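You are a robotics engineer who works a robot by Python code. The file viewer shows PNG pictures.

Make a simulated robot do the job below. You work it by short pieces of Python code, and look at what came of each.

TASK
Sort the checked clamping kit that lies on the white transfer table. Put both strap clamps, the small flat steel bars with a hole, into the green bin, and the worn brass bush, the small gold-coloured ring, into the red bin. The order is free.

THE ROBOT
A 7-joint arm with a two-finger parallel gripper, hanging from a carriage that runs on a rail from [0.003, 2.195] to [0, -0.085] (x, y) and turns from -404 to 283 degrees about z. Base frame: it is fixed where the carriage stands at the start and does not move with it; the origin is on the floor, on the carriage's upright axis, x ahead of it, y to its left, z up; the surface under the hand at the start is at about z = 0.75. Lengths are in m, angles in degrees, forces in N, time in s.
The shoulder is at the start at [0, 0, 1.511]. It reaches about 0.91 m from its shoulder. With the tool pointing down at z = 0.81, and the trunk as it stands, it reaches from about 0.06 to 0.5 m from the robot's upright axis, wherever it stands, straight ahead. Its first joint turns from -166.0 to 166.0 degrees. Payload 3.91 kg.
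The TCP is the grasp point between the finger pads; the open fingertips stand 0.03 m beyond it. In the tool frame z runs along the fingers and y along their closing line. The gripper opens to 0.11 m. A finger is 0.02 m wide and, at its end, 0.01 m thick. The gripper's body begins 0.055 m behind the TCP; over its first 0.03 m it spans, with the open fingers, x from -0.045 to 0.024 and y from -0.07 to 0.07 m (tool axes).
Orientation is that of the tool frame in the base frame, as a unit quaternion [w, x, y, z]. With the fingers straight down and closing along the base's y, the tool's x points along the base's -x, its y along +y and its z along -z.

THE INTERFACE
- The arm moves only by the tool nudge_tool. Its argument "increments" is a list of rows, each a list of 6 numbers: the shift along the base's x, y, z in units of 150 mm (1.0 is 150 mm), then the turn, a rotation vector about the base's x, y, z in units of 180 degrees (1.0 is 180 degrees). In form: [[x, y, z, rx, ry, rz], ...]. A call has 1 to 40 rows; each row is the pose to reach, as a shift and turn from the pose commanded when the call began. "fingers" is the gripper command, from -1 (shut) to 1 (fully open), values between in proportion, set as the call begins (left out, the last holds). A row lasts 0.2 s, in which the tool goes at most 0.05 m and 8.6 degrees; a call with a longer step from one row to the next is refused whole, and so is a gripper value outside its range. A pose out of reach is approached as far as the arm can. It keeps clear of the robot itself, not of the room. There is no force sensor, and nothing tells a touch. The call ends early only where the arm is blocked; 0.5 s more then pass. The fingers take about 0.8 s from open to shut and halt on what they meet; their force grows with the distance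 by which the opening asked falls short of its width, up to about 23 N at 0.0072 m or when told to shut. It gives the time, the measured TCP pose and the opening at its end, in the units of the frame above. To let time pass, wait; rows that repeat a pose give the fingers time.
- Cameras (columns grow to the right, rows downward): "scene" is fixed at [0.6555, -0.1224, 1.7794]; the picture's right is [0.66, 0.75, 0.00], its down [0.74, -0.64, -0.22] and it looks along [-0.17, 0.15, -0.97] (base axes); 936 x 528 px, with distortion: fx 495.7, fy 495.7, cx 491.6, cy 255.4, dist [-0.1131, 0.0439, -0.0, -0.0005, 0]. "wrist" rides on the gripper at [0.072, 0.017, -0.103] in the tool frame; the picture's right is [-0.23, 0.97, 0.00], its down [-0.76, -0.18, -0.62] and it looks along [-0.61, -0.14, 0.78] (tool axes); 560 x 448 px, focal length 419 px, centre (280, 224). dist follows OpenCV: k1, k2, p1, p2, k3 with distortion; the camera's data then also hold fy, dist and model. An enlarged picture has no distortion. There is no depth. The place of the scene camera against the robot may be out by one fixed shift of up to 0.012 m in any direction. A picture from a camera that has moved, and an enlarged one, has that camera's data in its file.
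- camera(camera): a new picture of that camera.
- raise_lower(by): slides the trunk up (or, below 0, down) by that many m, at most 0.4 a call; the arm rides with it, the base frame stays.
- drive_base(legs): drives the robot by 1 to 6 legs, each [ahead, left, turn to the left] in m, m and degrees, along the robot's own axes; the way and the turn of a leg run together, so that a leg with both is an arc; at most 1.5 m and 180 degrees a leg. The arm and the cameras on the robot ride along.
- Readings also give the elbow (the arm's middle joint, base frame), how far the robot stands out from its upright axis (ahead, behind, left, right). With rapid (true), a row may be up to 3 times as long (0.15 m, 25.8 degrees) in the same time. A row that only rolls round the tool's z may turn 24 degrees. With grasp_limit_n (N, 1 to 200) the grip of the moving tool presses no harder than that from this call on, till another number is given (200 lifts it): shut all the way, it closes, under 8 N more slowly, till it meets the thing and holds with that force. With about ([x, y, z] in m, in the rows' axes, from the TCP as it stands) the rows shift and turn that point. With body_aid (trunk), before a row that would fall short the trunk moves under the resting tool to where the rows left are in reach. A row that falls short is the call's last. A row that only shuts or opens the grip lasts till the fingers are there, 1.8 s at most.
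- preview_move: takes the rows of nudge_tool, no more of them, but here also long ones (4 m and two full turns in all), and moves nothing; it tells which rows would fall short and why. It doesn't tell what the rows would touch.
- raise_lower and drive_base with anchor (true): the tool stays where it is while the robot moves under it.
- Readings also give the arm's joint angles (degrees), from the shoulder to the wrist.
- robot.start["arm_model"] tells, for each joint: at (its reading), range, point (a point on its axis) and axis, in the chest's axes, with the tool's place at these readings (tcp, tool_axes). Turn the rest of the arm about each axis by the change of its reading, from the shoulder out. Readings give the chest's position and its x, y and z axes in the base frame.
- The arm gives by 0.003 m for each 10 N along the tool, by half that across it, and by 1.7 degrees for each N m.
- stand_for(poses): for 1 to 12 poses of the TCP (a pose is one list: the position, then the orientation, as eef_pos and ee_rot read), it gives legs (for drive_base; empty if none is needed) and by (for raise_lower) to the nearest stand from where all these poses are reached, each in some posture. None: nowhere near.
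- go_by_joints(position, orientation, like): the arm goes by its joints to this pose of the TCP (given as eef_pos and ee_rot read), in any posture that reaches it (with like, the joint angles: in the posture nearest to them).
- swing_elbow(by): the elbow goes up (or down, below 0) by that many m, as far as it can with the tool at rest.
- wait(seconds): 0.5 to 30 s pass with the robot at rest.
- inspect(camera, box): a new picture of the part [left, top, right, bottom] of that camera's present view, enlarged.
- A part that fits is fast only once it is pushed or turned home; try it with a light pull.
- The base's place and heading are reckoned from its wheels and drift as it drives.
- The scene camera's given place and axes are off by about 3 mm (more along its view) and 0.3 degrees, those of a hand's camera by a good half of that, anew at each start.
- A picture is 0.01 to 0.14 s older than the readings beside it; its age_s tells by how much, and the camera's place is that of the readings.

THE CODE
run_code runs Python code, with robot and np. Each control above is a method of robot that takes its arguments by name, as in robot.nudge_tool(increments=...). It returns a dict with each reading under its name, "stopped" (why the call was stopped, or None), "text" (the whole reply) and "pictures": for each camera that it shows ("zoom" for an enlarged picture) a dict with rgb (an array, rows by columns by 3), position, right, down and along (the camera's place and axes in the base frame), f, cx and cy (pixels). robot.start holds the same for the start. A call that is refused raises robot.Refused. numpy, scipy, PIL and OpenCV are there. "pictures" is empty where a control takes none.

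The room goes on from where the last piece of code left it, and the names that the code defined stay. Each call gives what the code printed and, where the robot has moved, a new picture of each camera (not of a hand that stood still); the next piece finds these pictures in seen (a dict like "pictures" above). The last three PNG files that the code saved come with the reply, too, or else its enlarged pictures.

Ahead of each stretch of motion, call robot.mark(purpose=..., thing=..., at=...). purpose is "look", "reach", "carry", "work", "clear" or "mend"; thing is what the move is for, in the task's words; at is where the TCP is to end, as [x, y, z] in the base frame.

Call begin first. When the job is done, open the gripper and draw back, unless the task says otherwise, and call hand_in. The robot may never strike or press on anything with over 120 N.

Request:
begin()

```text
The code runs in /workdir/runs/start0.
time_s: 0.0
eef_pos: [0.5429, 0.0373, 1.1283]
ee_rot: [0.001, 0.0, 1.0, 0.0]
grip_width: 0.11
joint angles: [-5.0, 30.8, 1.6, 83.7, -0.9, -114.5, 3.3]
elbow: [0.2142, 0.0157, 1.2251]
trunk travel left (down, up): [-0.433, 0.147]
robot x, y, heading: [0.0029, 0.0016, -0.1]
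stands out: [0.587, 0.094, 0.115, 0.094]
chest position: [-0.0007, -0.0012, 1.5116]
chest axes: [[1.0, 0.0, 0.0], [0.0, 1.0, 0.0], [0.0, 0.0, 1.0]]
at 0 s; pictures: scene, wrist
```

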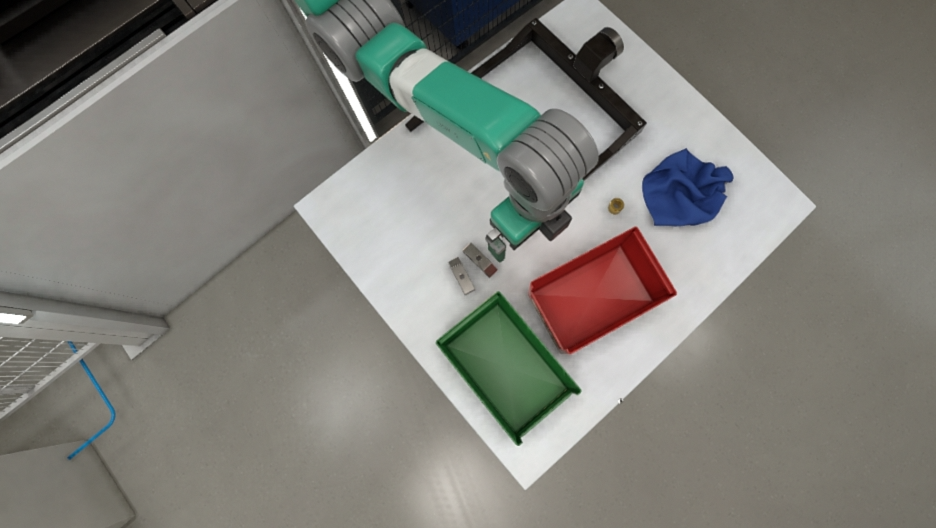

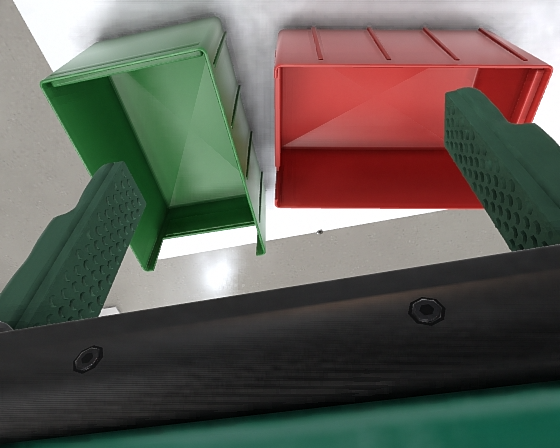

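```python
print(robot.start.keys())
print(robot.start['text'])
print(robot.start['arm_model'])
for k,p in robot.start['pictures'].items():
    print(k,{a:b for a,b in p.items() if a!='rgb'})
z1=robot.inspect(camera='scene',box=[430,225,530,305])
z2=robot.inspect(camera='scene',box=[580,175,660,235])
z3=robot.inspect(camera='scene',box=[400,180,720,460])
for z in (z1,z2,z3):
    print(z['text']); print({a:b for a,b in z['pictures']['zoom'].items() if a!='rgb'}, z['pictures']['zoom']['rgb'].shape)
```

```text
dict_keys(['stopped', 'text', 'time_s', 'eef_pos', 'ee_rot', 'grip_width', 'joint angles', 'elbow', 'trunk travel left (down, up)', 'robot x, y, heading', 'stands out', 'chest position', 'chest axes', 'pictures', 'arm_model'])
time_s: 0.0
eef_pos: [0.5429, 0.0373, 1.1283]
ee_rot: [0.001, 0.0, 1.0, 0.0]
grip_width: 0.11
joint angles: [-5.0, 30.8, 1.6, 83.7, -0.9, -114.5, 3.3]
elbow: [0.2142, 0.0157, 1.2251]
trunk travel left (down, up): [-0.433, 0.147]
robot x, y, heading: [0.0029, 0.0016, -0.1]
stands out: [0.587, 0.094, 0.115, 0.094]
chest position: [-0.0007, -0.0012, 1.5116]
chest axes: [[1.0, 0.0, 0.0], [0.0, 1.0, 0.0], [0.0, 0.0, 1.0]]
{'at': [-5.03, 30.8, 1.63, 83.73, -0.91, -114.51, 3.26], 'range': [[-164.0, 164.0], [-66.0, 124.0], [-147.0, 147.0], [2.0, 147.0], [-164.0, 164.0], [-115.0, 115.0], [-172.0, 172.0]], 'point': [[0.0, 0.0, 0.1028], [0.0, 0.0, 0.0], [0.0544, 0.0048, -0.0916], [0.2135, 0.0177, -0.2862], [0.3292, 0.0249, -0.2746], [0.5419, 0.037, -0.1775], [0.5419, 0.037, -0.2475]], 'axis': [[0.0, 0.0, -1.0], [0.0877, -0.9961, 0.0], [0.51, 0.0449, -0.859], [0.0633, -0.9979, -0.0145], [0.9084, 0.0516, 0.4149], [0.0568, -0.9984, -0.0001], [0.0001, 0.0001, -1.0]], 'slides': [False, False, False, False, False, False, False], 'tcp': [0.5419, 0.037, -0.3825],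 'tool_axes': [[-1.0, 0.0001, -0.0001], [0.0001, 1.0, 0.0001], [0.0001, 0.0001, -1.0]]}
scene {'position': array([ 0.6555, -0.1224,  1.7794]), 'right': array([0.6563, 0.7545, 0.    ]), 'down': array([ 0.7353, -0.6396, -0.224 ]), 'along': array([-0.169 ,  0.147 , -0.9746]), 'f': 495.7, 'cx': 491.6, 'cy': 255.4, 'fy': 495.7, 'dist': array([-0.1131,  0.0439, -0.    , -0.0005,  0.    ]), 'model': 'radial', 'age_s': 0.089}
wrist {'position': array([0.4687, 0.0551, 1.231 ]), 'right': array([2.280e-01, 9.736e-01, 4.000e-04]), 'down': array([ 0.7613, -0.1786,  0.6234]), 'along': array([ 0.607 , -0.1419, -0.782 ]), 'f': 418.7, 'cx': 280.0, 'cy': 224.0, 'age_s': 0.046}
6.55 times; it has an f, cx and cy of its own
{'position': array([ 0.6555, -0.1224,  1.7794]), 'right': array([0.6563, 0.7545, 0.    ]), 'down': array([ 0.7353, -0.6396, -0.224 ]), 'along': array([-0.169 ,  0.147 , -0.9746]), 'f': 3245.5, 'cx': 544.2, 'cy': 199.7, 'age_s': 0.089} (526, 936, 3)
8.58 times; it has an f, cx and cy of its own
{'position': array([ 0.6555, -0.1224,  1.7794]), 'right': array([0.6563, 0.7545, 0.    ]), 'down': array([ 0.7353, -0.6396, -0.224 ]), 'along': array([-0.169 ,  0.147 , -0.9746]), 'f': 4251.6, 'cx': -647.0, 'cy': 701.1, 'age_s': 0.089} (526, 936, 3)
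1.81 times; it has an f, cx and cy of its own
{'position': array([ 0.6555, -0.1224,  1.7794]), 'right': array([0.6563, 0.7545, 0.    ]), 'down': array([ 0.7353, -0.6396, -0.224 ]), 'along': array([-0.169 ,  0.147 , -0.9746]), 'f': 897.1, 'cx': 337.2, 'cy': 139.9, 'age_s': 0.089} (526, 936, 3)
at 0 s; pictures: 002_zoom.png, 003_zoom.png, 004_zoom.png
```

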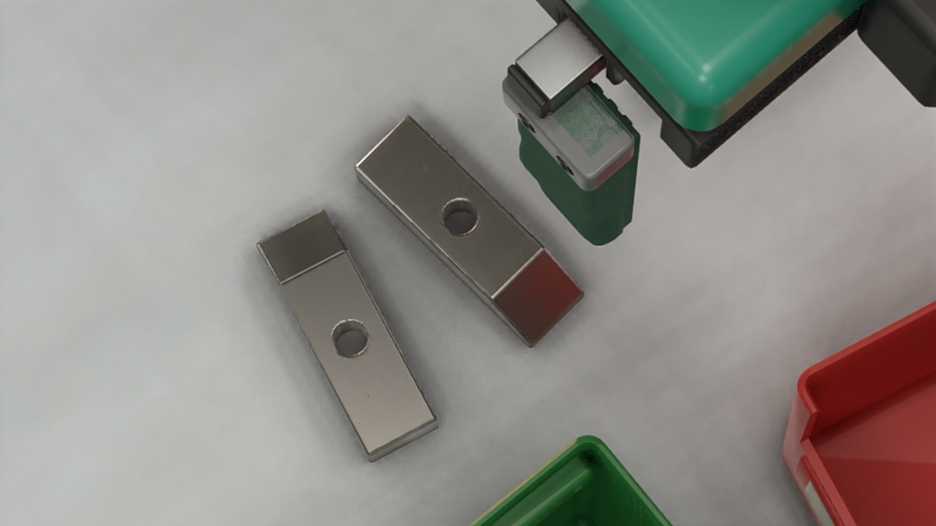

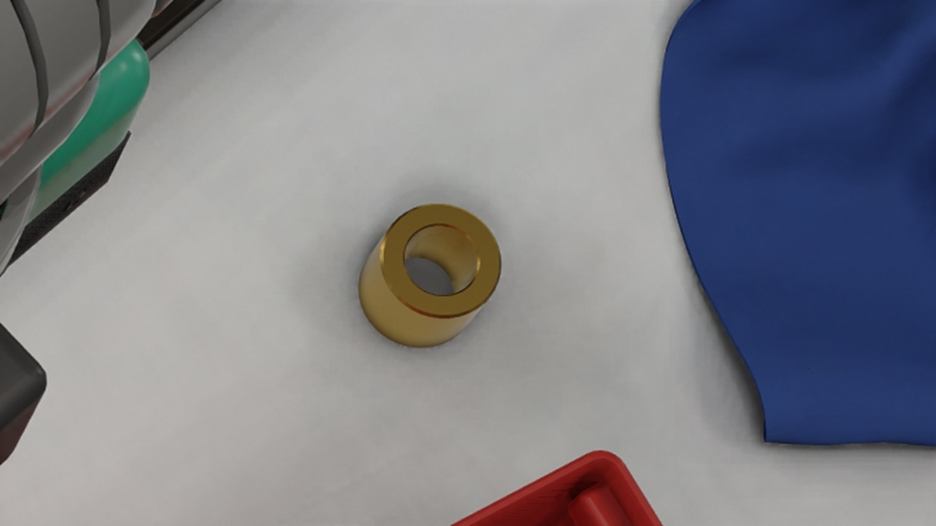

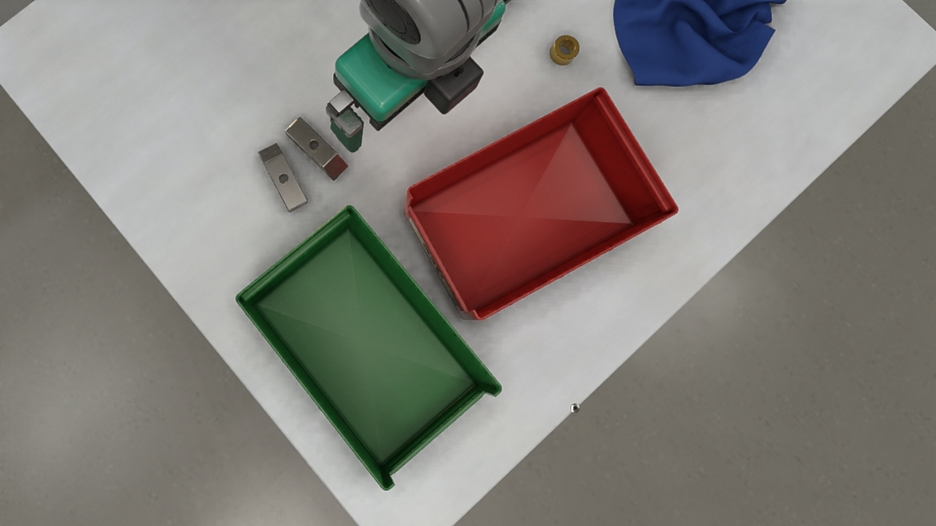

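```python
import cv2
from PIL import Image
def ray(p,u,v):
    if 'dist' in p and p.get('dist') is not None:
        K=np.array([[p['f'],0,p['cx']],[0,p.get('fy',p['f']),p['cy']],[0,0,1]])
        x,y=cv2.undistortPoints(np.array([[[u,v]]],float),K,np.array(p['dist'],float))[0,0]
    else:
        x,y=(u-p['cx'])/p['f'],(v-p['cy'])/p['f']
    d=np.array(p['along'])+x*np.array(p['right'])+y*np.array(p['down'])
    return np.array(p['position']),d/np.linalg.norm(d)
def onz(p,u,v,z):
    o,d=ray(p,u,v); return o+d*(z-o[2])/d[2]
def tri(*obs):
    A=np.zeros((3,3));b=np.zeros(3);R=[]
    for p,u,v in obs:
        o,d=ray(p,u,v);M=np.eye(3)-np.outer(d,d);A+=M;b+=M@o;R.append((M,o))
    X=np.linalg.solve(A,b);return X,[round(float(np.linalg.norm(M@(X-o))),4) for M,o in R]
def proj(p,X):
    d=np.array(X)-p['position'];z=d@p['along']
    return np.array([p['cx']+p['f']*(d@p['right'])/z,p['cy']+p['f']*(d@p['down'])/z])
np.set_printoptions(precision=4,suppress=True)
Z1,Z2,Z3=[z['pictures']['zoom'] for z in (z1,z2,z3)]
W0=robot.start['pictures']['wrist'];S0=robot.start['pictures']['scene']
print('A',[onz(Z1,*q,0.762) for q in [(258,243),(325,209),(436,419),(367,454),(350,338)]])
print('B',[onz(Z1,*q,0.762) for q in [(356,165),(408,116),(584,293),(531,346),(460,216)]])
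print('bush top',onz(Z2,441,260,0.78),'bot',onz(Z2,419,290,0.75), onz(Z2,381,260,0.78),onz(Z2,501,260,0.78))
print('thing',tri((Z3,575,408),(W0,320,231)))
print('green',tri((Z3,237,298),(W0,41,82)),tri((Z3,350,206),(W0,205,46)),tri((Z3,501,390),(W0,263,254)),tri((Z3,388,489),(W0,148,270)))
print('red',tri((Z3,602,88),(W0,552,66)),tri((Z3,408,190),(W0,277,66)),tri((Z3,478,319),(W0,277,207)))
print('table',[onz(S0,*q,0.75) for q in [(294,207),(526,489),(816,207)]])
a=robot.inspect(camera='scene',box=[595,380,645,420])
b=robot.inspect(camera='scene',box=[420,280,600,455])
c=robot.inspect(camera='scene',box=[515,215,690,365])
```

```text
A [array([ 0.4296, -0.0475,  0.762 ]), array([ 0.4352, -0.0241,  0.762 ]), array([ 0.5104, -0.0416,  0.762 ]), array([ 0.5045, -0.0653,  0.762 ]), array([ 0.4726, -0.0453,  0.762 ])]
B [array([ 0.4306, -0.0072,  0.762 ]), array([0.4292, 0.016 , 0.762 ]), array([0.5105, 0.0206, 0.762 ]), array([ 0.5124, -0.0035,  0.762 ]), array([0.4654, 0.0071, 0.762 ])]
bush top [0.5743 0.3046 0.78  ] bot [0.5739 0.3076 0.75  ] [0.5645 0.2934 0.78  ] [0.584  0.3157 0.78  ]
thing (array([0.877 , 0.0274, 0.7433]), [0.0056, 0.0056])
green (array([ 0.5508, -0.1693,  0.8766]), [0.0049, 0.0049]) (array([ 0.5555, -0.0243,  0.8708]), [0.0047, 0.0047]) (array([ 0.7891, -0.0345,  0.8726]), [0.0057, 0.0057]) (array([ 0.784 , -0.177 ,  0.8715]), [0.0053, 0.0053])
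red (array([0.6393, 0.2628, 0.8596]), [0.0036, 0.0036]) (array([0.5831, 0.0304, 0.8736]), [0.0047, 0.0047]) (array([ 0.7254, -0.0039,  0.8736]), [0.0043, 0.0043])
table [array([ 0.1059, -0.2258,  0.75  ]), array([ 0.877 , -0.2253,  0.75  ]), array([0.878 , 0.6667, 0.75  ])]
at 0 s; pictures: 005_zoom.png, 006_zoom.png, 007_zoom.png
```

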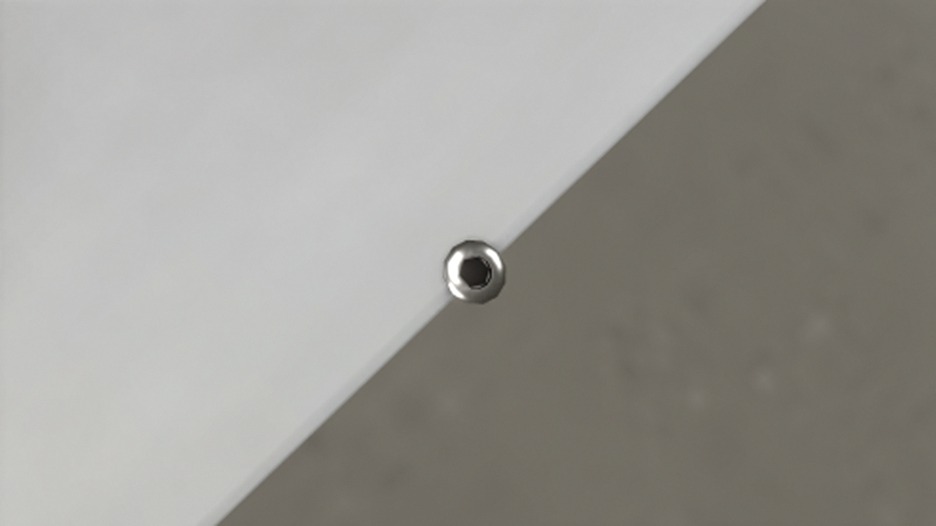

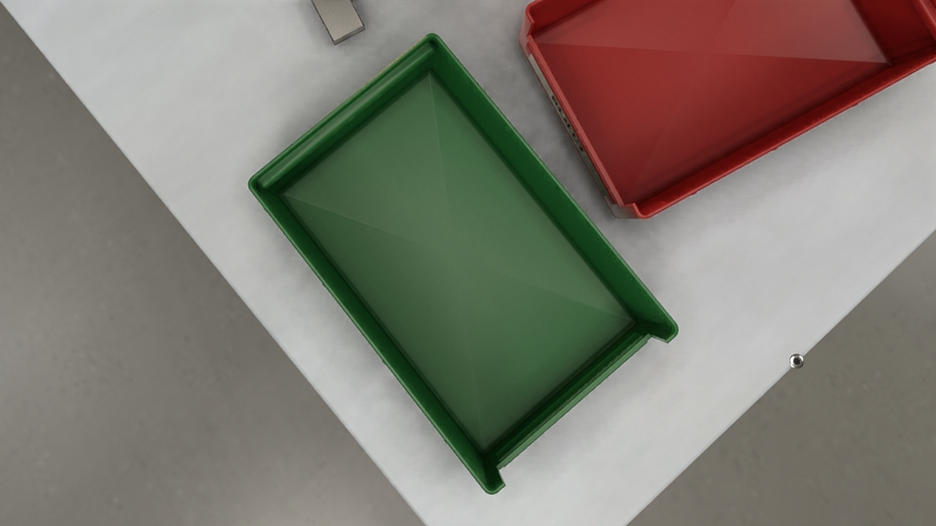

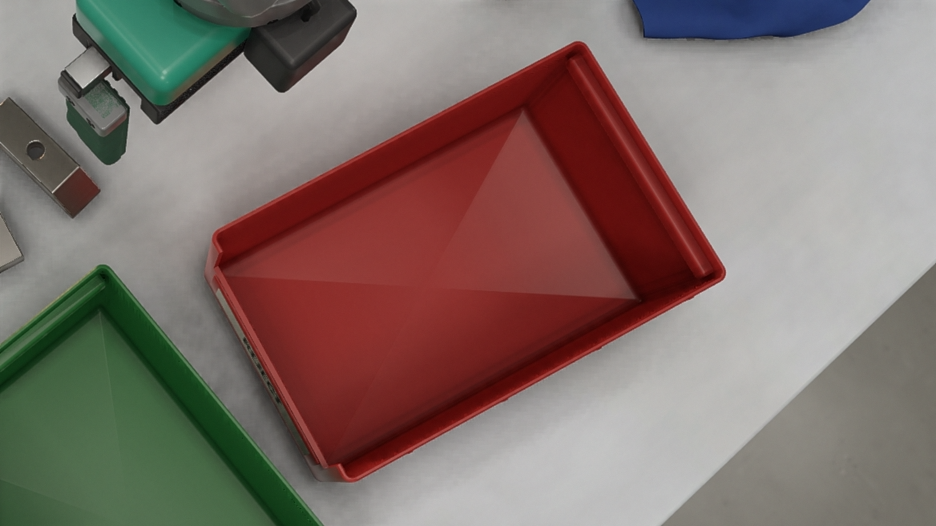

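```python
GZ=b['pictures']['zoom'];RZ=c['pictures']['zoom'];TZ=a['pictures']['zoom']
h=robot.inspect(camera='scene',box=[470,150,620,270])['pictures']['zoom']
w1=robot.inspect(camera='wrist',box=[20,0,340,280])['pictures']['zoom']
w2=robot.inspect(camera='wrist',box=[260,0,560,250])['pictures']['zoom']
for p in (h,w1,w2):print({a:b for a,b in p.items() if a!='rgb'},p['rgb'].shape)
```

```text
{'position': array([ 0.6555, -0.1224,  1.7794]), 'right': array([0.6563, 0.7545, 0.    ]), 'down': array([ 0.7353, -0.6396, -0.224 ]), 'along': array([-0.169 ,  0.147 , -0.9746]), 'f': 2144.9, 'cx': 233.5, 'cy': 462.0, 'age_s': 0.089} (526, 936, 3)
{'position': array([0.4687, 0.0551, 1.231 ]), 'right': array([0.228 , 0.9736, 0.0004]), 'down': array([ 0.7613, -0.1786,  0.6234]), 'along': array([ 0.607 , -0.1419, -0.782 ]), 'f': 670.0, 'cx': 440.0, 'cy': 358.4, 'age_s': 0.046} (448, 560, 3)
{'position': array([0.4687, 0.0551, 1.231 ]), 'right': array([0.228 , 0.9736, 0.0004]), 'down': array([ 0.7613, -0.1786,  0.6234]), 'along': array([ 0.607 , -0.1419, -0.782 ]), 'f': 750.4, 'cx': 58.2, 'cy': 401.4, 'age_s': 0.046} (448, 560, 3)
at 0 s; pictures: 008_zoom.png, 009_zoom.png, 010_zoom.png
```

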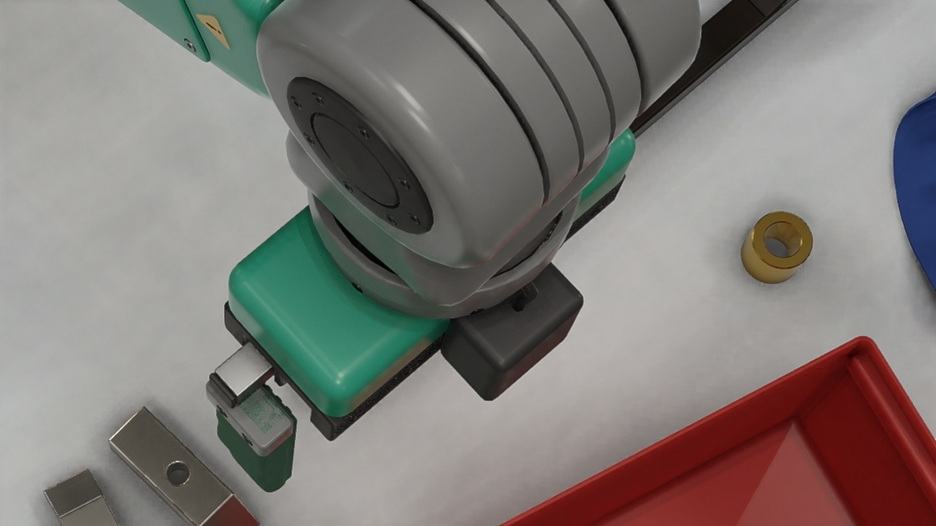

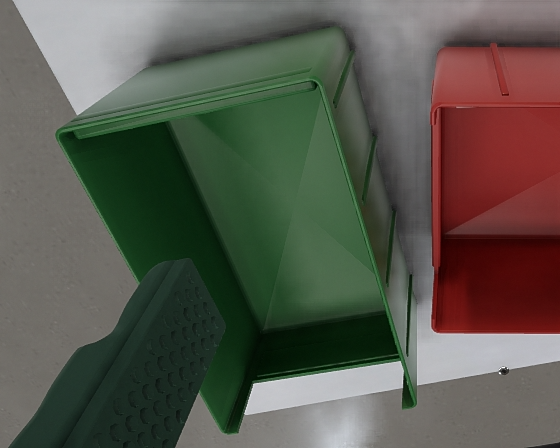

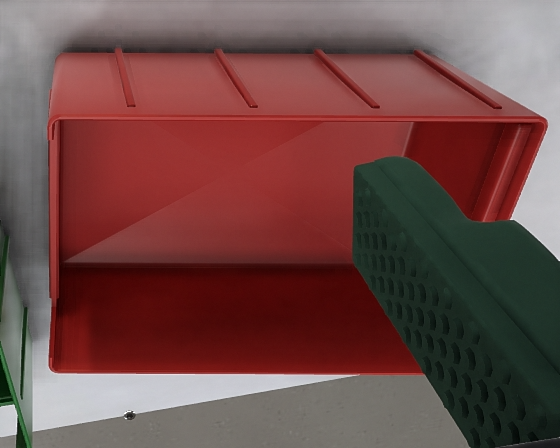

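```python
from scipy.optimize import least_squares
from scipy.spatial.transform import Rotation as Ro
pairs={'screw':((TZ,475,271),(w1,504,371)),
'g_bl':((GZ,249,184),(w1,57,132)),'g_br':((GZ,433,34),(w1,320,76)),'g_fr':((GZ,677,332),(w1,414,406)),'g_fl':((GZ,492,493),(w1,227,433)),
'gfloor_fl':((GZ,484,451),(w1,262,331)),'gfloor_fr':((GZ,634,322),(w1,387,311)),
'r_b':((RZ,579,42),(w2,547,120)),'r_f1':((RZ,214,235),(w2,50,121)),'r_f2':((RZ,350,481),(w2,51,371))}
def sh(p,s):
    q=dict(p);q['position']=p['position']+s;return q
def res(s):
    r=[]
    for k,(A,B) in pairs.items():
        o1,d1=ray(sh(A[0],s),*A[1:]);o2,d2=ray(*B);n=np.cross(d1,d2);n/=np.linalg.norm(n);r.append((o1-o2)@n)
    return np.r_[r,0.1*s]
s=least_squares(res,np.zeros(3)).x;print(s,res(s))
for k,(A,B) in pairs.items():print(k,tri((sh(A[0],s),*A[1:]),B))
print('finger tip outer -y',onz(h,272,490,1.0983),onz(h,292,472,1.0983))
print('body lower corner',onz(h,331,439,1.1833),onz(h,622,200,1.1833),onz(h,226,327,1.1833))
print('block',onz(h,491,399,1.19),onz(h,572,325,1.19))
AM=robot.start['arm_model']
def fk(q):
    R=np.eye(3);t=np.zeros(3);pts=[]
    for i in range(7):
        a=np.array(AM['axis'][i]);a=a/np.linalg.norm(a);p=np.array(AM['point'][i])
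        pts.append(R@p+t)
        Ri=Ro.from_rotvec(a*np.radians(q[i]-AM['at'][i])).as_matrix()
        t=t+R@(p-Ri@p);R=R@Ri
    return R@np.array(AM['tcp'])+t,R@np.array(AM['tool_axes']).T,pts
def Rtool(yaw,lean=0):
    return Ro.from_euler('y',-lean,degrees=True)*Ro.from_euler('z',yaw,degrees=True)*Ro.from_quat([0,1,0,0])
def ik(P,R,zs,q0=None):
    q0=np.array(AM['at']) if q0 is None else q0
    def f(q):
        p,M,_=fk(q);return np.r_[p+[0,0,zs]-P,0.3*(Ro.from_matrix(M)*R.inv()).as_rotvec(),1e-4*q[2]]
    r=least_squares(f,q0);return r.x.round(1),round(float(np.linalg.norm(r.fun[:3])),4),fk(r.x)[2][3]+[0,0,zs]
for P,yaw,zs in [((.47,.007,.783),0,1.35),((.47,.007,.93),0,1.35),((.65,-.1,.93),90,1.32),((.65,-.1,.79),90,1.18),((.68,-.1,.79),90,1.1),((.574,.315,.79),0,1.2),((.66,.12,.79),-13,1.15)]:
    print(P,zs,ik(np.array(P),Rtool(yaw),zs))
```

```text
[-0.0197  0.003  -0.0413] [ 0.0012  0.0015  0.0032  0.0018  0.0024  0.0003 -0.0147  0.0019  0.0021
  0.0012 -0.002   0.0003 -0.0041]
screw (array([0.8417, 0.0242, 0.7839]), [0.0006, 0.0006])
g_bl (array([ 0.5424, -0.1615,  0.8947]), [0.0008, 0.0008])
g_br (array([ 0.5467, -0.0238,  0.8939]), [0.0016, 0.0016])
g_fr (array([ 0.7623, -0.0324,  0.8983]), [0.0009, 0.0009])
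g_fl (array([ 0.7583, -0.1667,  0.8968]), [0.0012, 0.0012])
gfloor_fl (array([ 0.7519, -0.1612,  0.787 ]), [0.0002, 0.0002])
gfloor_fr (array([ 0.7501, -0.0458,  0.8036]), [0.0073, 0.0073])
r_b (array([0.6191, 0.2329, 0.9061]), [0.001, 0.001])
r_f1 (array([0.5716, 0.0265, 0.9026]), [0.001, 0.001])
r_f2 (array([ 0.7039, -0.0045,  0.8997]), [0.0006, 0.0006])
finger tip outer -y [ 0.5526 -0.0164  1.0983] [ 0.5524 -0.0075  1.0983]
body lower corner [ 0.5653 -0.007   1.1833] [0.5674 0.1053 1.1833] [ 0.5205 -0.0078  1.1833]
block [0.5874 0.0337 1.19  ] [0.5865 0.066  1.19  ]
(0.47, 0.007, 0.783) 1.35 (array([ -0.9,  14.4,  -0. ,  77.4,   0. , -91.8,   0.9]), 0.0, array([0.1246, 0.0018, 1.0149]))
(0.47, 0.007, 0.93) 1.35 (array([  -0.9,   17.5,    0. ,   97.8,    0. , -115.2,    0.9]), 0.0, array([0.1425, 0.0021, 1.0221]))
(0.65, -0.1, 0.93) 1.32 (array([  8.7,  54.5,  -0. ,  40.2,  -0. , -94.7, -98.7]), 0.0, array([ 0.3077, -0.0474,  1.1442]))
(0.65, -0.1, 0.79) 1.18 (array([  8.7,  54.5,  -0. ,  40.2,  -0. , -94.7, -98.7]), 0.0, array([ 0.3077, -0.0474,  1.0042]))
(0.68, -0.1, 0.79) 1.1 (array([  8.4,  66.4,   0. ,  30.3,  -0. , -96.7, -98.4]), 0.0, array([ 0.3372, -0.0496,  0.9922]))
(0.574, 0.315, 0.79) 1.2 (array([-28.8,  53.9,  -0. ,  38.1,  -0. , -92. ,  28.8]), 0.0, array([0.2711, 0.1488, 1.0207]))
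(0.66, 0.12, 0.79) 1.15 (array([-10.3,  59.1,   0. ,  36.3,  -0. , -95.4,  23.3]), 0.0, array([0.3192, 0.058 , 0.9998]))
at 0 s; pictures: none, as the robot has not moved
```

```python
pairs.pop('gfloor_fr')
def res2(s):
    r=list(res(s)[:-3])
    r+=list((onz(sh(h,s),272,490,1.0983)-[.5529,-.0277,0])[:2])+list((onz(sh(h,s),292,472,1.0983)-[.5529,-.0177,0])[:2])
    return np.r_[r,0.2*s]
s=least_squares(res2,np.zeros(3)).x;print(s,res2(s))
for k,(A,B) in pairs.items():print(k,tri((sh(A[0],s),*A[1:]),B))
print('A',np.array([onz(sh(Z1,s),*q,0.762) for q in [(258,243),(325,209),(436,419),(367,454),(350,338),(281,284),(345,251)]]))
print('B',np.array([onz(sh(Z1,s),*q,0.762) for q in [(356,165),(408,116),(584,293),(531,346),(460,216),(493,298),(542,249)]]))
print('bush',onz(sh(Z2,s),441,260,0.777),onz(sh(Z2,s),419,290,0.75))
print('green rim',np.array([onz(sh(GZ,s),*q,0.87) for q in [(249,184),(433,34),(677,332),(492,493)]]))
print('green floor',np.array([onz(sh(GZ,s),*q,0.754) for q in [(285,195),(433,75),(634,322),(484,451)]]))
print('red rim',np.array([onz(sh(RZ,s),*q,0.87) for q in [(214,235),(579,42),(725,275),(350,481)]]))
print('red floor',np.array([onz(sh(RZ,s),*q,0.754) for q in [(225,276),(524,108),(640,299),(328,462)]]))
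o=robot.inspect(camera='scene',box=[250,0,700,250])
```

```text
[-0.0006 -0.0126  0.0065] [-0.0005 -0.0016  0.0006 -0.0002 -0.0002 -0.0024  0.0022 -0.0002 -0.0009
 -0.0019 -0.0003 -0.0021 -0.0013 -0.0001 -0.0025  0.0013]
screw (array([0.8807, 0.0219, 0.7377]), [0.0002, 0.0002])
g_bl (array([ 0.551 , -0.1819,  0.8615]), [0.0008, 0.0008])
g_br (array([ 0.5559, -0.031 ,  0.8585]), [0.0003, 0.0003])
g_fr (array([ 0.7932, -0.0405,  0.864 ]), [0.0001, 0.0001])
g_fl (array([ 0.7883, -0.188 ,  0.8633]), [0.0001, 0.0001])
gfloor_fl (array([ 0.7813, -0.1819,  0.7424]), [0.0012, 0.0012])
r_b (array([0.6365, 0.2535, 0.8687]), [0.0011, 0.0011])
r_f1 (array([0.5836, 0.0244, 0.8668]), [0.0001, 0.0001])
r_f2 (array([ 0.7292, -0.0098,  0.865 ]), [0.0005, 0.0005])
A [[ 0.4275 -0.0597  0.762 ]
 [ 0.4331 -0.0361  0.762 ]
 [ 0.5088 -0.0537  0.762 ]
 [ 0.5029 -0.0776  0.762 ]
 [ 0.4708 -0.0574  0.762 ]
 [ 0.4427 -0.0628  0.762 ]
 [ 0.448  -0.0402  0.762 ]]
B [[ 0.4285 -0.0191  0.762 ]
 [ 0.4271  0.0043  0.762 ]
 [ 0.5089  0.0088  0.762 ]
 [ 0.5108 -0.0154  0.762 ]
 [ 0.4635 -0.0047  0.762 ]
 [ 0.491  -0.0143  0.762 ]
 [ 0.4892  0.0081  0.762 ]]
bush [0.5728 0.296  0.777 ] [0.5727 0.2976 0.75  ]
green rim [[ 0.5527 -0.1811  0.87  ]
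 [ 0.557  -0.0325  0.87  ]
 [ 0.7924 -0.041   0.87  ]
 [ 0.7874 -0.1875  0.87  ]]
green floor [[ 0.5622 -0.1727  0.754 ]
 [ 0.5668 -0.039   0.754 ]
 [ 0.7856 -0.0468  0.754 ]
 [ 0.7807 -0.1805  0.754 ]]
red rim [[ 0.5839  0.024   0.87  ]
 [ 0.6368  0.2517  0.87  ]
 [ 0.7824  0.2187  0.87  ]
 [ 0.729  -0.01    0.87  ]]
red floor [[0.5982 0.0321 0.754 ]
 [0.6424 0.2444 0.754 ]
 [0.7749 0.2137 0.754 ]
 [0.7216 0.0035 0.754 ]]
at 0 s; pictures: 011_zoom.png
```

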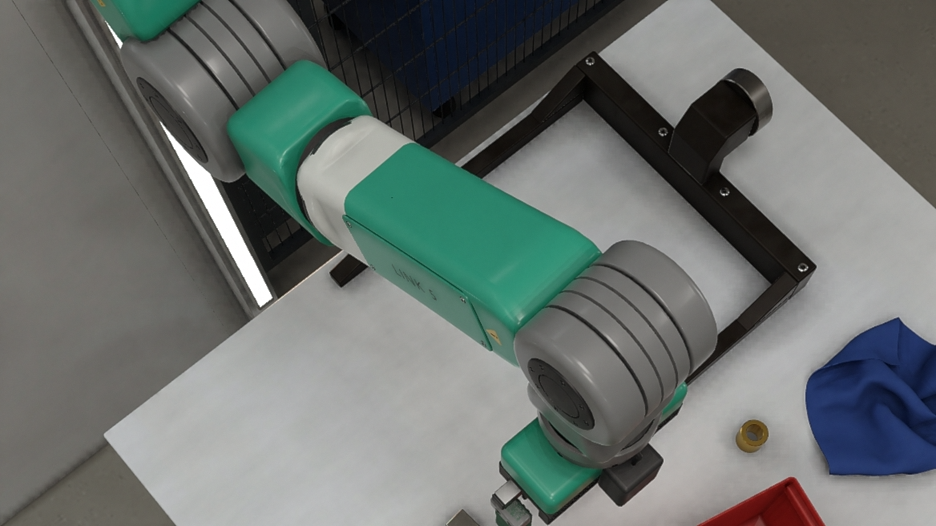

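```python
from scipy.interpolate import PchipInterpolator
def quat(R):
    x,y,z,w=R.as_quat();return [w,x,y,z]
def rot(q): return Ro.from_quat([q[1],q[2],q[3],q[0]])
def fing(w): return float(np.clip(2*w/0.11-1,-1,1))
cur={'p':np.array(robot.start['eef_pos']),'yaw':0.,'lean':0.}
def plan(wps,v=0.036,w=7.0):
    # wps: rows of x,y,z,yaw,lean ; smooth curve with eased ends
    P=np.array([list(cur['p'])+[cur['yaw'],cur['lean']]]+[list(a) for a in wps],float)
    d=lambda Q:np.maximum(np.linalg.norm(np.diff(Q[:,:3],axis=0),axis=1)/v,np.linalg.norm(np.diff(Q[:,3:],axis=0),axis=1)/w)
    t=np.r_[0,np.cumsum(d(P))]
    Q=PchipInterpolator(t,P)(np.linspace(0,t[-1],400));u=np.r_[0,np.cumsum(d(Q))];L=u[-1]
    n=int(np.ceil(L+1.6));sp=np.ones(n)
    if n>=4: sp[0]=0.5;sp[-1]=0.3;sp[-2]=0.7
    elif n>=2: sp[-1]=0.6
    uu=np.cumsum(sp)/sp.sum()*L
    T=np.stack([np.interp(uu,u,Q[:,i]) for i in range(5)],1)
    R0=Rtool(cur['yaw'],cur['lean'])
    rows=[list((a[:3]-cur['p'])/0.15)+list((Rtool(a[3],a[4])*R0.inv()).as_rotvec()/np.pi) for a in T]
    return [[float(x) for x in r] for r in rows],T
def go(wps,width=None,v=0.036,w=7.0,**k):
    rows,T=plan(wps,v,w)
    if width is not None:k['fingers']=fing(width)
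    r=robot.nudge_tool(increments=rows,**k);print(r['text'])
    cur.update(p=T[-1,:3].copy(),yaw=T[-1,3],lean=T[-1,4])
    print('err',np.array(r['eef_pos'])-cur['p'],np.degrees((rot(r['ee_rot'])*Rtool(cur['yaw'],cur['lean']).inv()).as_rotvec()))
    return r
def trunk(by):
    r=robot.raise_lower(by=by);print(r['text']);cur['p']=cur['p']+[0,0,by];return r
print('wall foot',onz(sh(S0,s),165,318,0),onz(sh(S0,s),294,212,0),onz(sh(S0,s),370,143,0))
robot.mark(purpose='reach',thing='first strap clamp',at=[0.468,-0.005,0.782])
r=trunk(-0.19)
W1=robot.camera(camera='wrist')['pictures']['wrist']
Image.fromarray(W1['rgb']).save('w1.png')
cur['p']=np.array(r['eef_pos'])
rows,T=plan([(0.468,-0.005,0.84,3,0)])
pv=robot.preview_move(increments=rows);print(pv['text'])
```

```text
wall foot [-0.2773 -0.9487  0.    ] [-0.2821 -0.3261  0.    ] [-0.3137  0.071   0.    ]
time_s: 2.9
eef_pos: [0.5415, 0.0375, 0.9385]
ee_rot: [0.001, 0.0, 1.0, 0.0]
grip_width: 0.11
joint angles: [-5.0, 30.8, 1.6, 83.7, -0.9, -114.5, 3.3]
elbow: [0.2139, 0.018, 1.0329]
trunk travel left (down, up): [-0.243, 0.337]
robot x, y, heading: [0.0029, 0.0016, -0.1]
stands out: [0.587, 0.094, 0.115, 0.094]
chest position: [0.0001, -0.0, 1.3211]
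chest axes: [[1.0, 0.0, 0.0], [0.0, 1.0, 0.0], [0.0, 0.0, 1.0]]
every row is in reach
at 3 s; pictures: scene, wrist, w1.png
```

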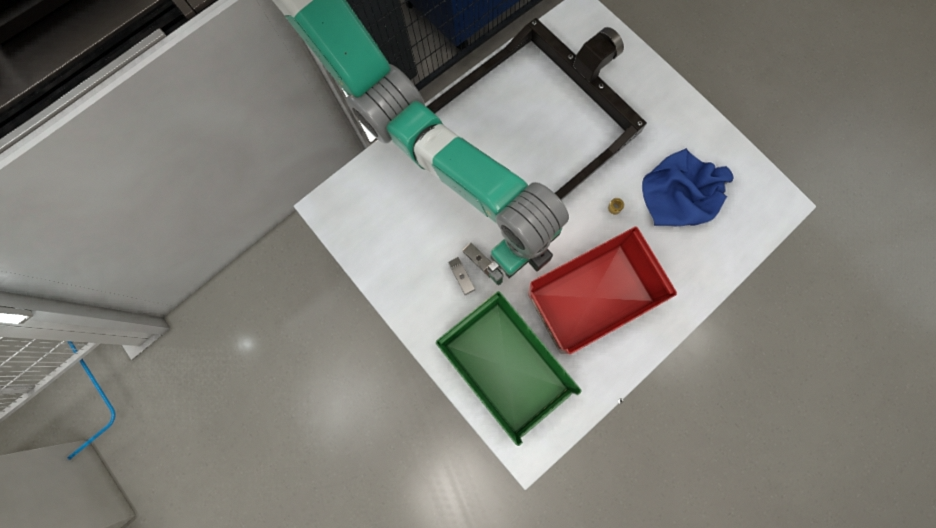

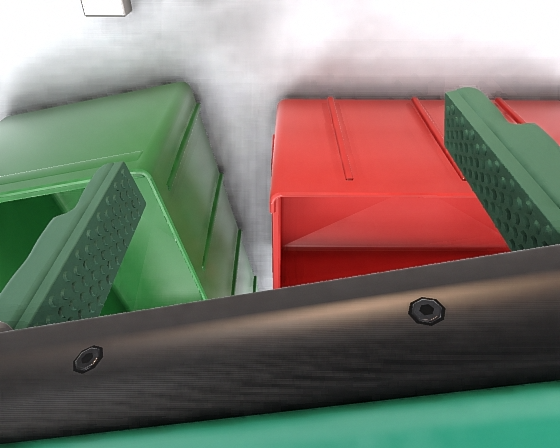

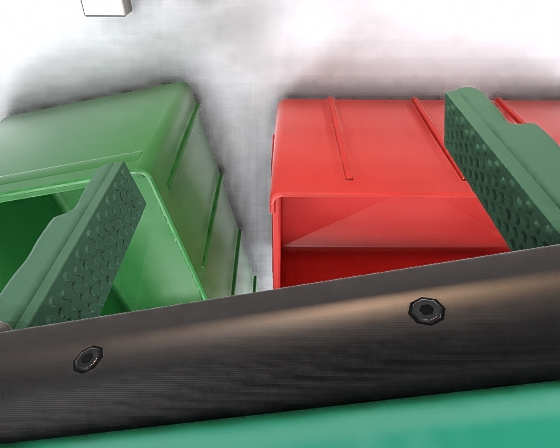

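```python
W1z=robot.inspect(camera='wrist',box=[50,0,170,96])['pictures']['zoom']
r=go([(0.468,-0.005,0.84,3,0)],width=0.04)
W2=robot.camera(camera='wrist')['pictures']['wrist']
W2z=robot.inspect(camera='wrist',box=[100,0,400,240])['pictures']['zoom']
```

```text
time_s: 4.6
eef_pos: [0.4681, -0.0056, 0.8407]
ee_rot: [0.001, -0.026, 1.0, 0.002]
grip_width: 0.0404
joint angles: [-1.2, 14.6, 2.3, 91.3, -0.5, -105.9, -4.2]
elbow: [0.1252, 0.0002, 0.9832]
joints allow a turn about the tool's z of: [180.0, -170.0]
trunk travel left (down, up): [-0.243, 0.337]
robot x, y, heading: [0.0029, 0.0016, -0.1]
stands out: [0.513, 0.094, 0.115, 0.094]
chest position: [0.0001, -0.0, 1.3211]
chest axes: [[1.0, 0.0, 0.0], [0.0, 1.0, 0.0], [0.0, 0.0, 1.0]]
err [ 0.0001 -0.0006  0.0007] [ 0.232  -0.1085 -0.0213]
at 5 s; pictures: scene, wrist, 016_zoom.png, 019_zoom.png
```

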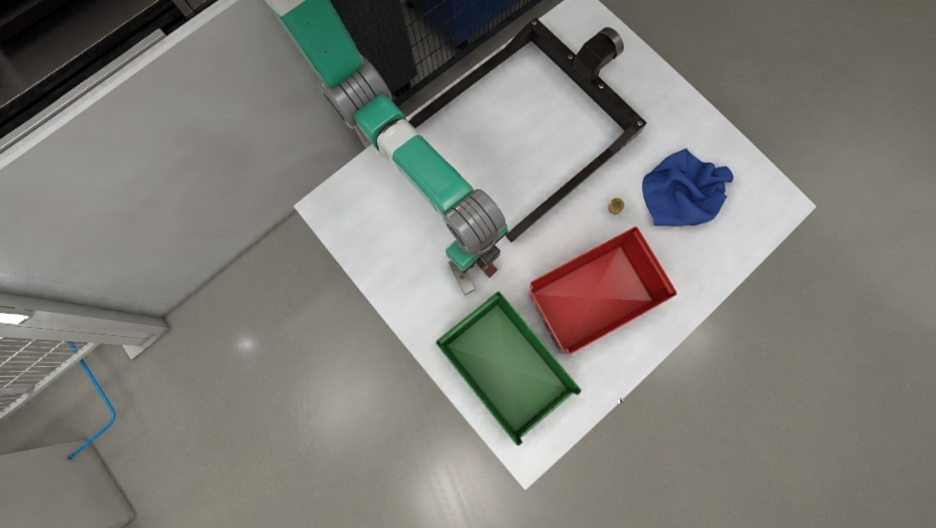

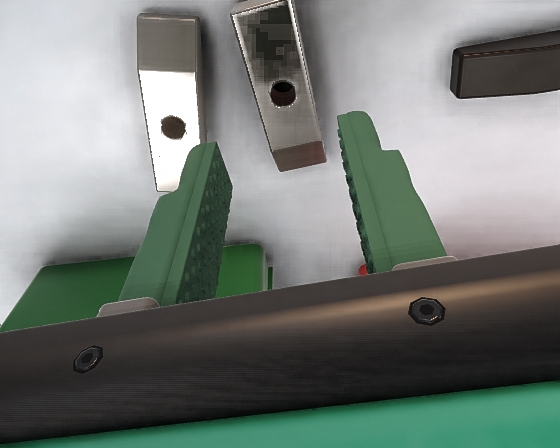

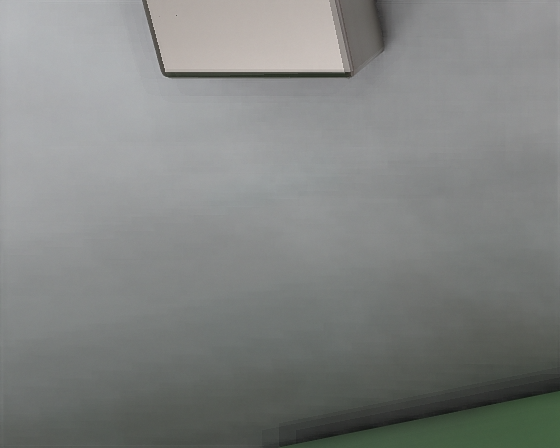

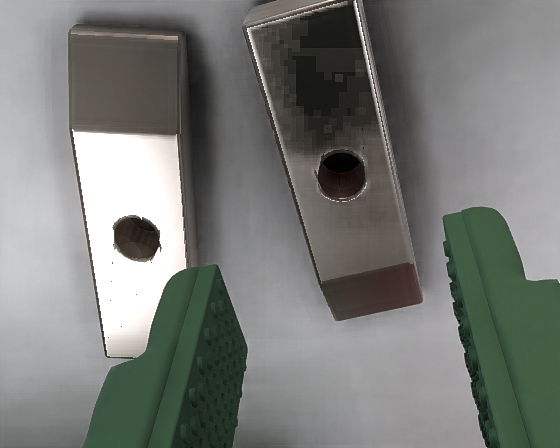

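```python
Z1s=sh(Z1,s)
print('A far corner -y  w-w',tri((W1z,164,75),(W2z,105,357)),' all',tri((W1z,164,75),(W2z,105,357),(Z1s,367,454)))
print('A hole',tri((W2z,137,238),(Z1s,350,338)))
print('B hole',tri((W2z,342,175),(Z1s,460,216)))
print('B corner',tri((W2z,247,27),(Z1s,356,165)))
print('B bevel',tri((W2z,320,281),(Z1s,493,298)),tri((W2z,413,263),(Z1s,542,249)))
print('A bevel',tri((W2z,73,130),(Z1s,281,284)),tri((W2z,178,134),(Z1s,345,251)))
print('B tip',tri((W2z,337,320),(Z1s,531,346)),tri((W2z,423,303),(Z1s,584,293)))
for z in (0.756,0.76,0.764):
    print(z,'A',onz(W2z,137,238,z),onz(W1z,164,75,z),onz(W2z,105,357,z),onz(W1z,350,75,z),'w',np.linalg.norm(onz(W2z,71,130,z)-onz(W2z,180,134,z)),np.linalg.norm(onz(W1z,162,75,z)-onz(W1z,351,75,z)))
Xt=onz(W1z,351,75,0.76)
for z in (0.744,0.746,0.748,0.75):print(z,proj(W1z,[Xt[0],Xt[1],z]))
print('finger tips',proj(W2z,np.array(r['eef_pos'])+rot(r['ee_rot']).apply([0.01,-0.0202,0.03])),proj(W2z,np.array(r['eef_pos'])+rot(r['ee_rot']).apply([-0.01,-0.0202,0.03])),proj(W2z,np.array(r['eef_pos'])+rot(r['ee_rot']).apply([0.01,0.0202,0.03])))
W2a=robot.inspect(camera='wrist',box=[120,0,245,100])['pictures']['zoom']
W2b=robot.inspect(camera='wrist',box=[140,110,265,210])['pictures']['zoom']
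W2c=robot.inspect(camera='wrist',box=[250,70,375,180])['pictures']['zoom']
```

```text
A far corner -y  w-w (array([ 0.4988, -0.0718,  0.7688]), [0.0001, 0.0001])  all (array([ 0.502 , -0.0763,  0.7603]), [0.0023, 0.0018, 0.0013])
A hole (array([ 0.4709, -0.0564,  0.7592]), [0.0011, 0.0011])
B hole (array([ 0.4636, -0.0029,  0.7601]), [0.0016, 0.0016])
B corner (array([ 0.4283, -0.0174,  0.7578]), [0.0014, 0.0014])
B bevel (array([ 0.491 , -0.013 ,  0.7599]), [0.0011, 0.0011]) (array([0.4894, 0.0105, 0.7611]), [0.0022, 0.0022])
A bevel (array([ 0.4426, -0.062 ,  0.7586]), [0.0008, 0.0008]) (array([ 0.4478, -0.0388,  0.7578]), [0.0013, 0.0013])
B tip (array([ 0.5095, -0.0123,  0.7496]), [0.0017, 0.0017]) (array([0.5076, 0.0123, 0.751 ]), [0.0019, 0.0019])
0.756 A [ 0.4728 -0.0566  0.756 ] [ 0.5003 -0.0776  0.756 ] [ 0.5066 -0.0779  0.756 ] [ 0.5059 -0.0534  0.756 ] w 0.025656311852074006 0.02534603928195257
0.76 A [ 0.4712 -0.0552  0.76  ] [ 0.4998 -0.0758  0.76  ] [ 0.5042 -0.0761  0.76  ] [ 0.5054 -0.0518  0.76  ] w 0.02510810006036303 0.02499204431991411
0.764 A [ 0.4695 -0.0538  0.764 ] [ 0.4994 -0.0739  0.764 ] [ 0.5018 -0.0742  0.764 ] [ 0.5049 -0.0503  0.764 ] w 0.024559888268652047 0.024638049357875672
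0.744 [384.5098  48.0962]
0.746 [380.5306  51.3352]
0.748 [376.505   54.6121]
0.75 [372.4321  57.9275]
finger tips [210.4923 273.6307] [242.1606 359.2872] [422.2054 228.5326]
at 5 s; pictures: 021_zoom.png, 022_zoom.png, 023_zoom.png
```

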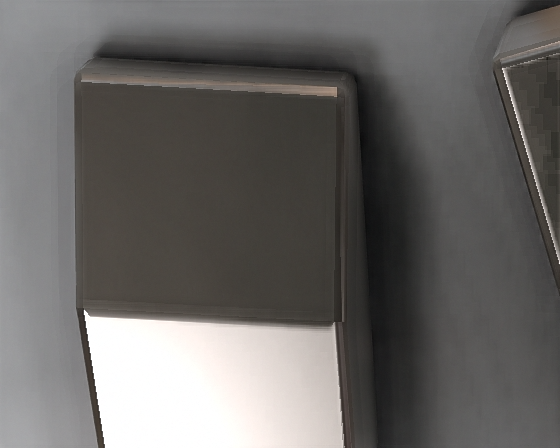

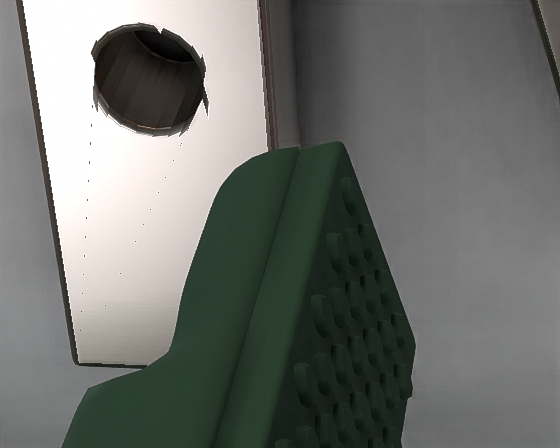

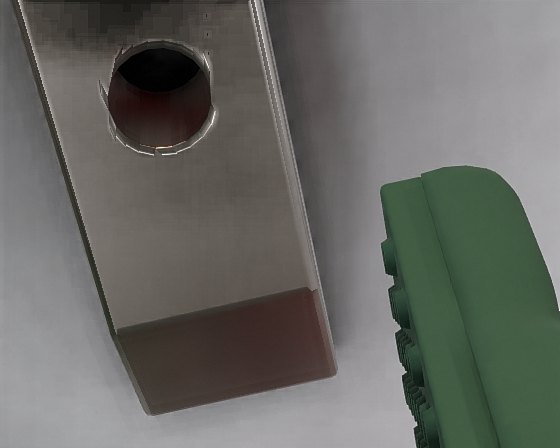

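```python
r=go([(0.467,-0.0037,0.7815,4,0)],v=0.03)
r=robot.nudge_tool(increments=[[0]*6],fingers=-1);print(r['text'])
g1=robot.inspect(camera='wrist',box=[130,60,430,300])['pictures']['zoom']
```

```text
time_s: 5.8
eef_pos: [0.4666, -0.0048, 0.7805]
ee_rot: [-0.001, -0.032, 0.999, 0.001]
grip_width: 0.0404
joint angles: [-1.1, 13.7, 2.1, 82.7, -0.4, -96.5, -4.7]
elbow: [0.1206, 0.0001, 0.987]
joints allow a turn about the tool's z of: [180.0, -170.0]
trunk travel left (down, up): [-0.243, 0.337]
robot x, y, heading: [0.0029, 0.0016, -0.1]
stands out: [0.513, 0.094, 0.115, 0.094]
chest position: [0.0001, -0.0, 1.3211]
chest axes: [[1.0, 0.0, 0.0], [0.0, 1.0, 0.0], [0.0, 0.0, 1.0]]
err [-0.0004 -0.0011 -0.001 ] [ 0.1106  0.1186 -0.3307]
time_s: 6.3
eef_pos: [0.4666, -0.0048, 0.7806]
ee_rot: [-0.001, -0.037, 0.999, 0.001]
grip_width: 0.0246
joint angles: [-1.0, 13.7, 2.1, 82.8, -0.4, -96.5, -5.2]
elbow: [0.1212, 0.0011, 0.9821]
joints allow a turn about the tool's z of: [180.0, -170.0]
trunk travel left (down, up): [-0.243, 0.337]
robot x, y, heading: [0.0029, 0.0016, -0.1]
stands out: [0.513, 0.094, 0.115, 0.094]
chest position: [0.0001, -0.0, 1.3211]
chest axes: [[1.0, 0.0, 0.0], [0.0, 1.0, 0.0], [0.0, 0.0, 1.0]]
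at 6 s; pictures: scene, wrist, 026_zoom.png
```

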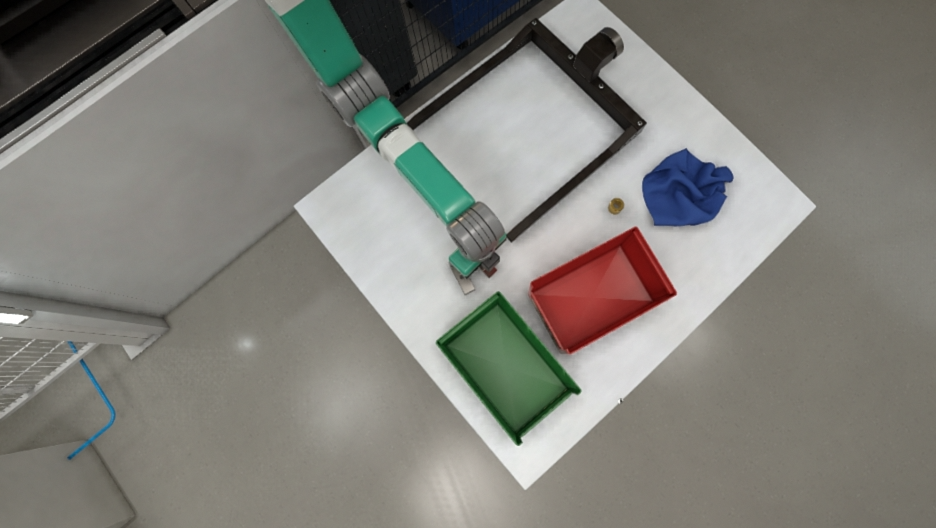

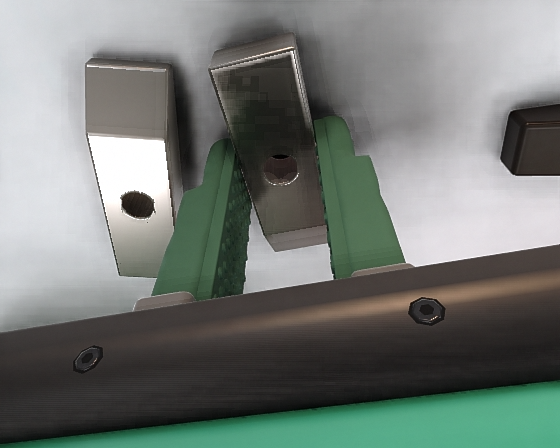

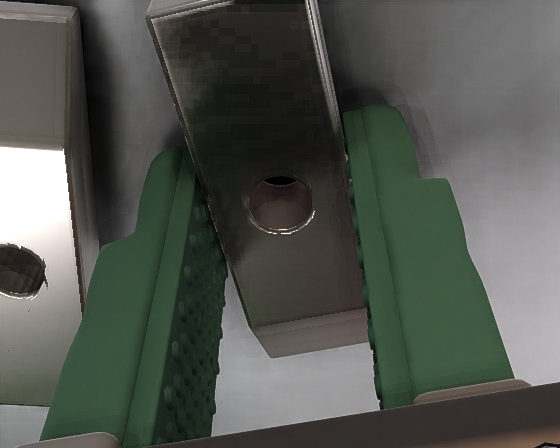

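```python
W3=seen['wrist']
print('A hole',tri((W3,138,205),(W2z,137,238)),onz(W3,138,205,0.761))
print('A bevel',tri((W3,87,133),(W2z,72,130)),tri((W3,165,139),(W2z,178,134)),onz(W3,87,133,.761),onz(W3,165,139,.761))
print('A far',tri((W3,119,276),(W2z,105,357)),onz(W3,119,276,.761))
print('frame end',tri((W3,518,175),(W2,457,98)),tri((W3,524,122),(W2,461,56)))
print('red rim',tri((W1,275,195),(w2,50,121)),tri((W1,275,195),(w2,50,121),(sh(RZ,s),214,235)))
wps=[(0.472,-0.006,0.84,2,1),(0.497,-0.025,0.912,-18,6),(0.57,-0.07,0.925,-58,9),(0.69,-0.111,0.915,-92,11)]
rows,T=plan(wps)
q=np.array(r['joint angles'])
for a in T:
    q,e,el=ik(a[:3],Rtool(a[3],a[4]),1.321,q);print(a,q,e)
print(robot.preview_move(increments=rows)['text'])
```

```text
A hole (array([ 0.4643, -0.0496,  0.776 ]), [0.0001, 0.0001]) [ 0.4741 -0.0576  0.761 ]
A bevel (array([ 0.4387, -0.0555,  0.7747]), [0.0002, 0.0002]) (array([ 0.4426, -0.0329,  0.7776]), [0.0002, 0.0002]) [ 0.4441 -0.0634  0.761 ] [ 0.4501 -0.0392  0.761 ]
A far (array([ 0.4953, -0.0692,  0.7747]), [0.0, 0.0]) [ 0.5079 -0.0788  0.761 ]
frame end (array([0.4744, 0.0711, 0.7721]), [0.0001, 0.0001]) (array([0.4601, 0.0739, 0.7641]), [0.0004, 0.0004])
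red rim (array([0.5823, 0.0252, 0.8712]), [0.0005, 0.0005]) (array([0.5837, 0.0247, 0.8683]), [0.0008, 0.0006, 0.0004])
[ 0.4678 -0.0039  0.7993  3.7984  0.1644] [  0.5  13.8  -0.   85.7   0.  -99.3  -4.3] 0.0
[ 0.4713 -0.0056  0.8349  2.3242  0.8566] [   0.7   14.6   -0.    90.5    0.  -104.2   -3. ] 0.0
[ 0.4779 -0.0101  0.8694 -2.2842  2.4134] [   1.2   15.9   -0.    94.5    0.1 -108.     1.1] 0.0
[ 0.4856 -0.0163  0.8943 -8.9913  4.2215] [   2.    17.2   -0.    96.9    0.2 -109.9    7.1] 0.0
[  0.4939  -0.0228   0.9096 -15.7845   5.6688] [   2.8   18.5   -0.    97.6    0.3 -110.4   13.1] 0.0
[  0.5039  -0.0299   0.9149 -22.6768   6.5307] [   3.6   19.9    0.    96.5    0.4 -109.8   19.3] 0.0
[  0.5145  -0.0373   0.9185 -29.5942   7.171 ] [   4.4   21.4    0.    94.8    0.6 -109.    25.4] 0.0
[  0.5261  -0.0451   0.9213 -36.5222   7.6858] [   5.2   23.1    0.    92.6    0.7 -108.1   31.6] 0.0
[  0.5387  -0.0531   0.9233 -43.4555   8.1234] [   5.9   25.    -0.    90.     0.9 -106.9   37.8] 0.0
[  0.5527  -0.0611   0.9245 -50.3907   8.5312] [   6.7   27.2    0.    86.7    1.  -105.5   44.1] 0.0
[  0.5684  -0.0692   0.925  -57.3248   8.956 ] [   7.4   29.6   -0.    82.9    1.2 -103.6   50.3] 0.0
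[  0.5868  -0.0773   0.9247 -64.2575   9.4038] [   8.    32.6    0.    78.     1.3 -101.2   56.7] 0.0
[  0.6087  -0.0856   0.9235 -71.1913   9.8333] [  8.5  36.3  -0.   71.5   1.5 -98.   63. ] 0.0
[  0.6335  -0.094    0.9214 -78.1264  10.2431] [  8.9  40.9  -0.   63.    1.6 -93.8  69.4] 0.0
[  0.6608  -0.1024   0.9186 -85.0626  10.6323] [  9.3  46.9  -0.   51.7   1.7 -88.2  75.8] 0.0
[  0.6811  -0.1084   0.9162 -89.9187  10.892 ] [  9.6  52.7   0.   40.6   1.8 -82.6  80.3] 0.0
[  0.69   -0.111   0.915 -92.     11.   ] [  9.7  56.1   0.   34.    1.9 -79.2  82.1] 0.0
every row is in reach
at 6 s; pictures: scene, wrist
```

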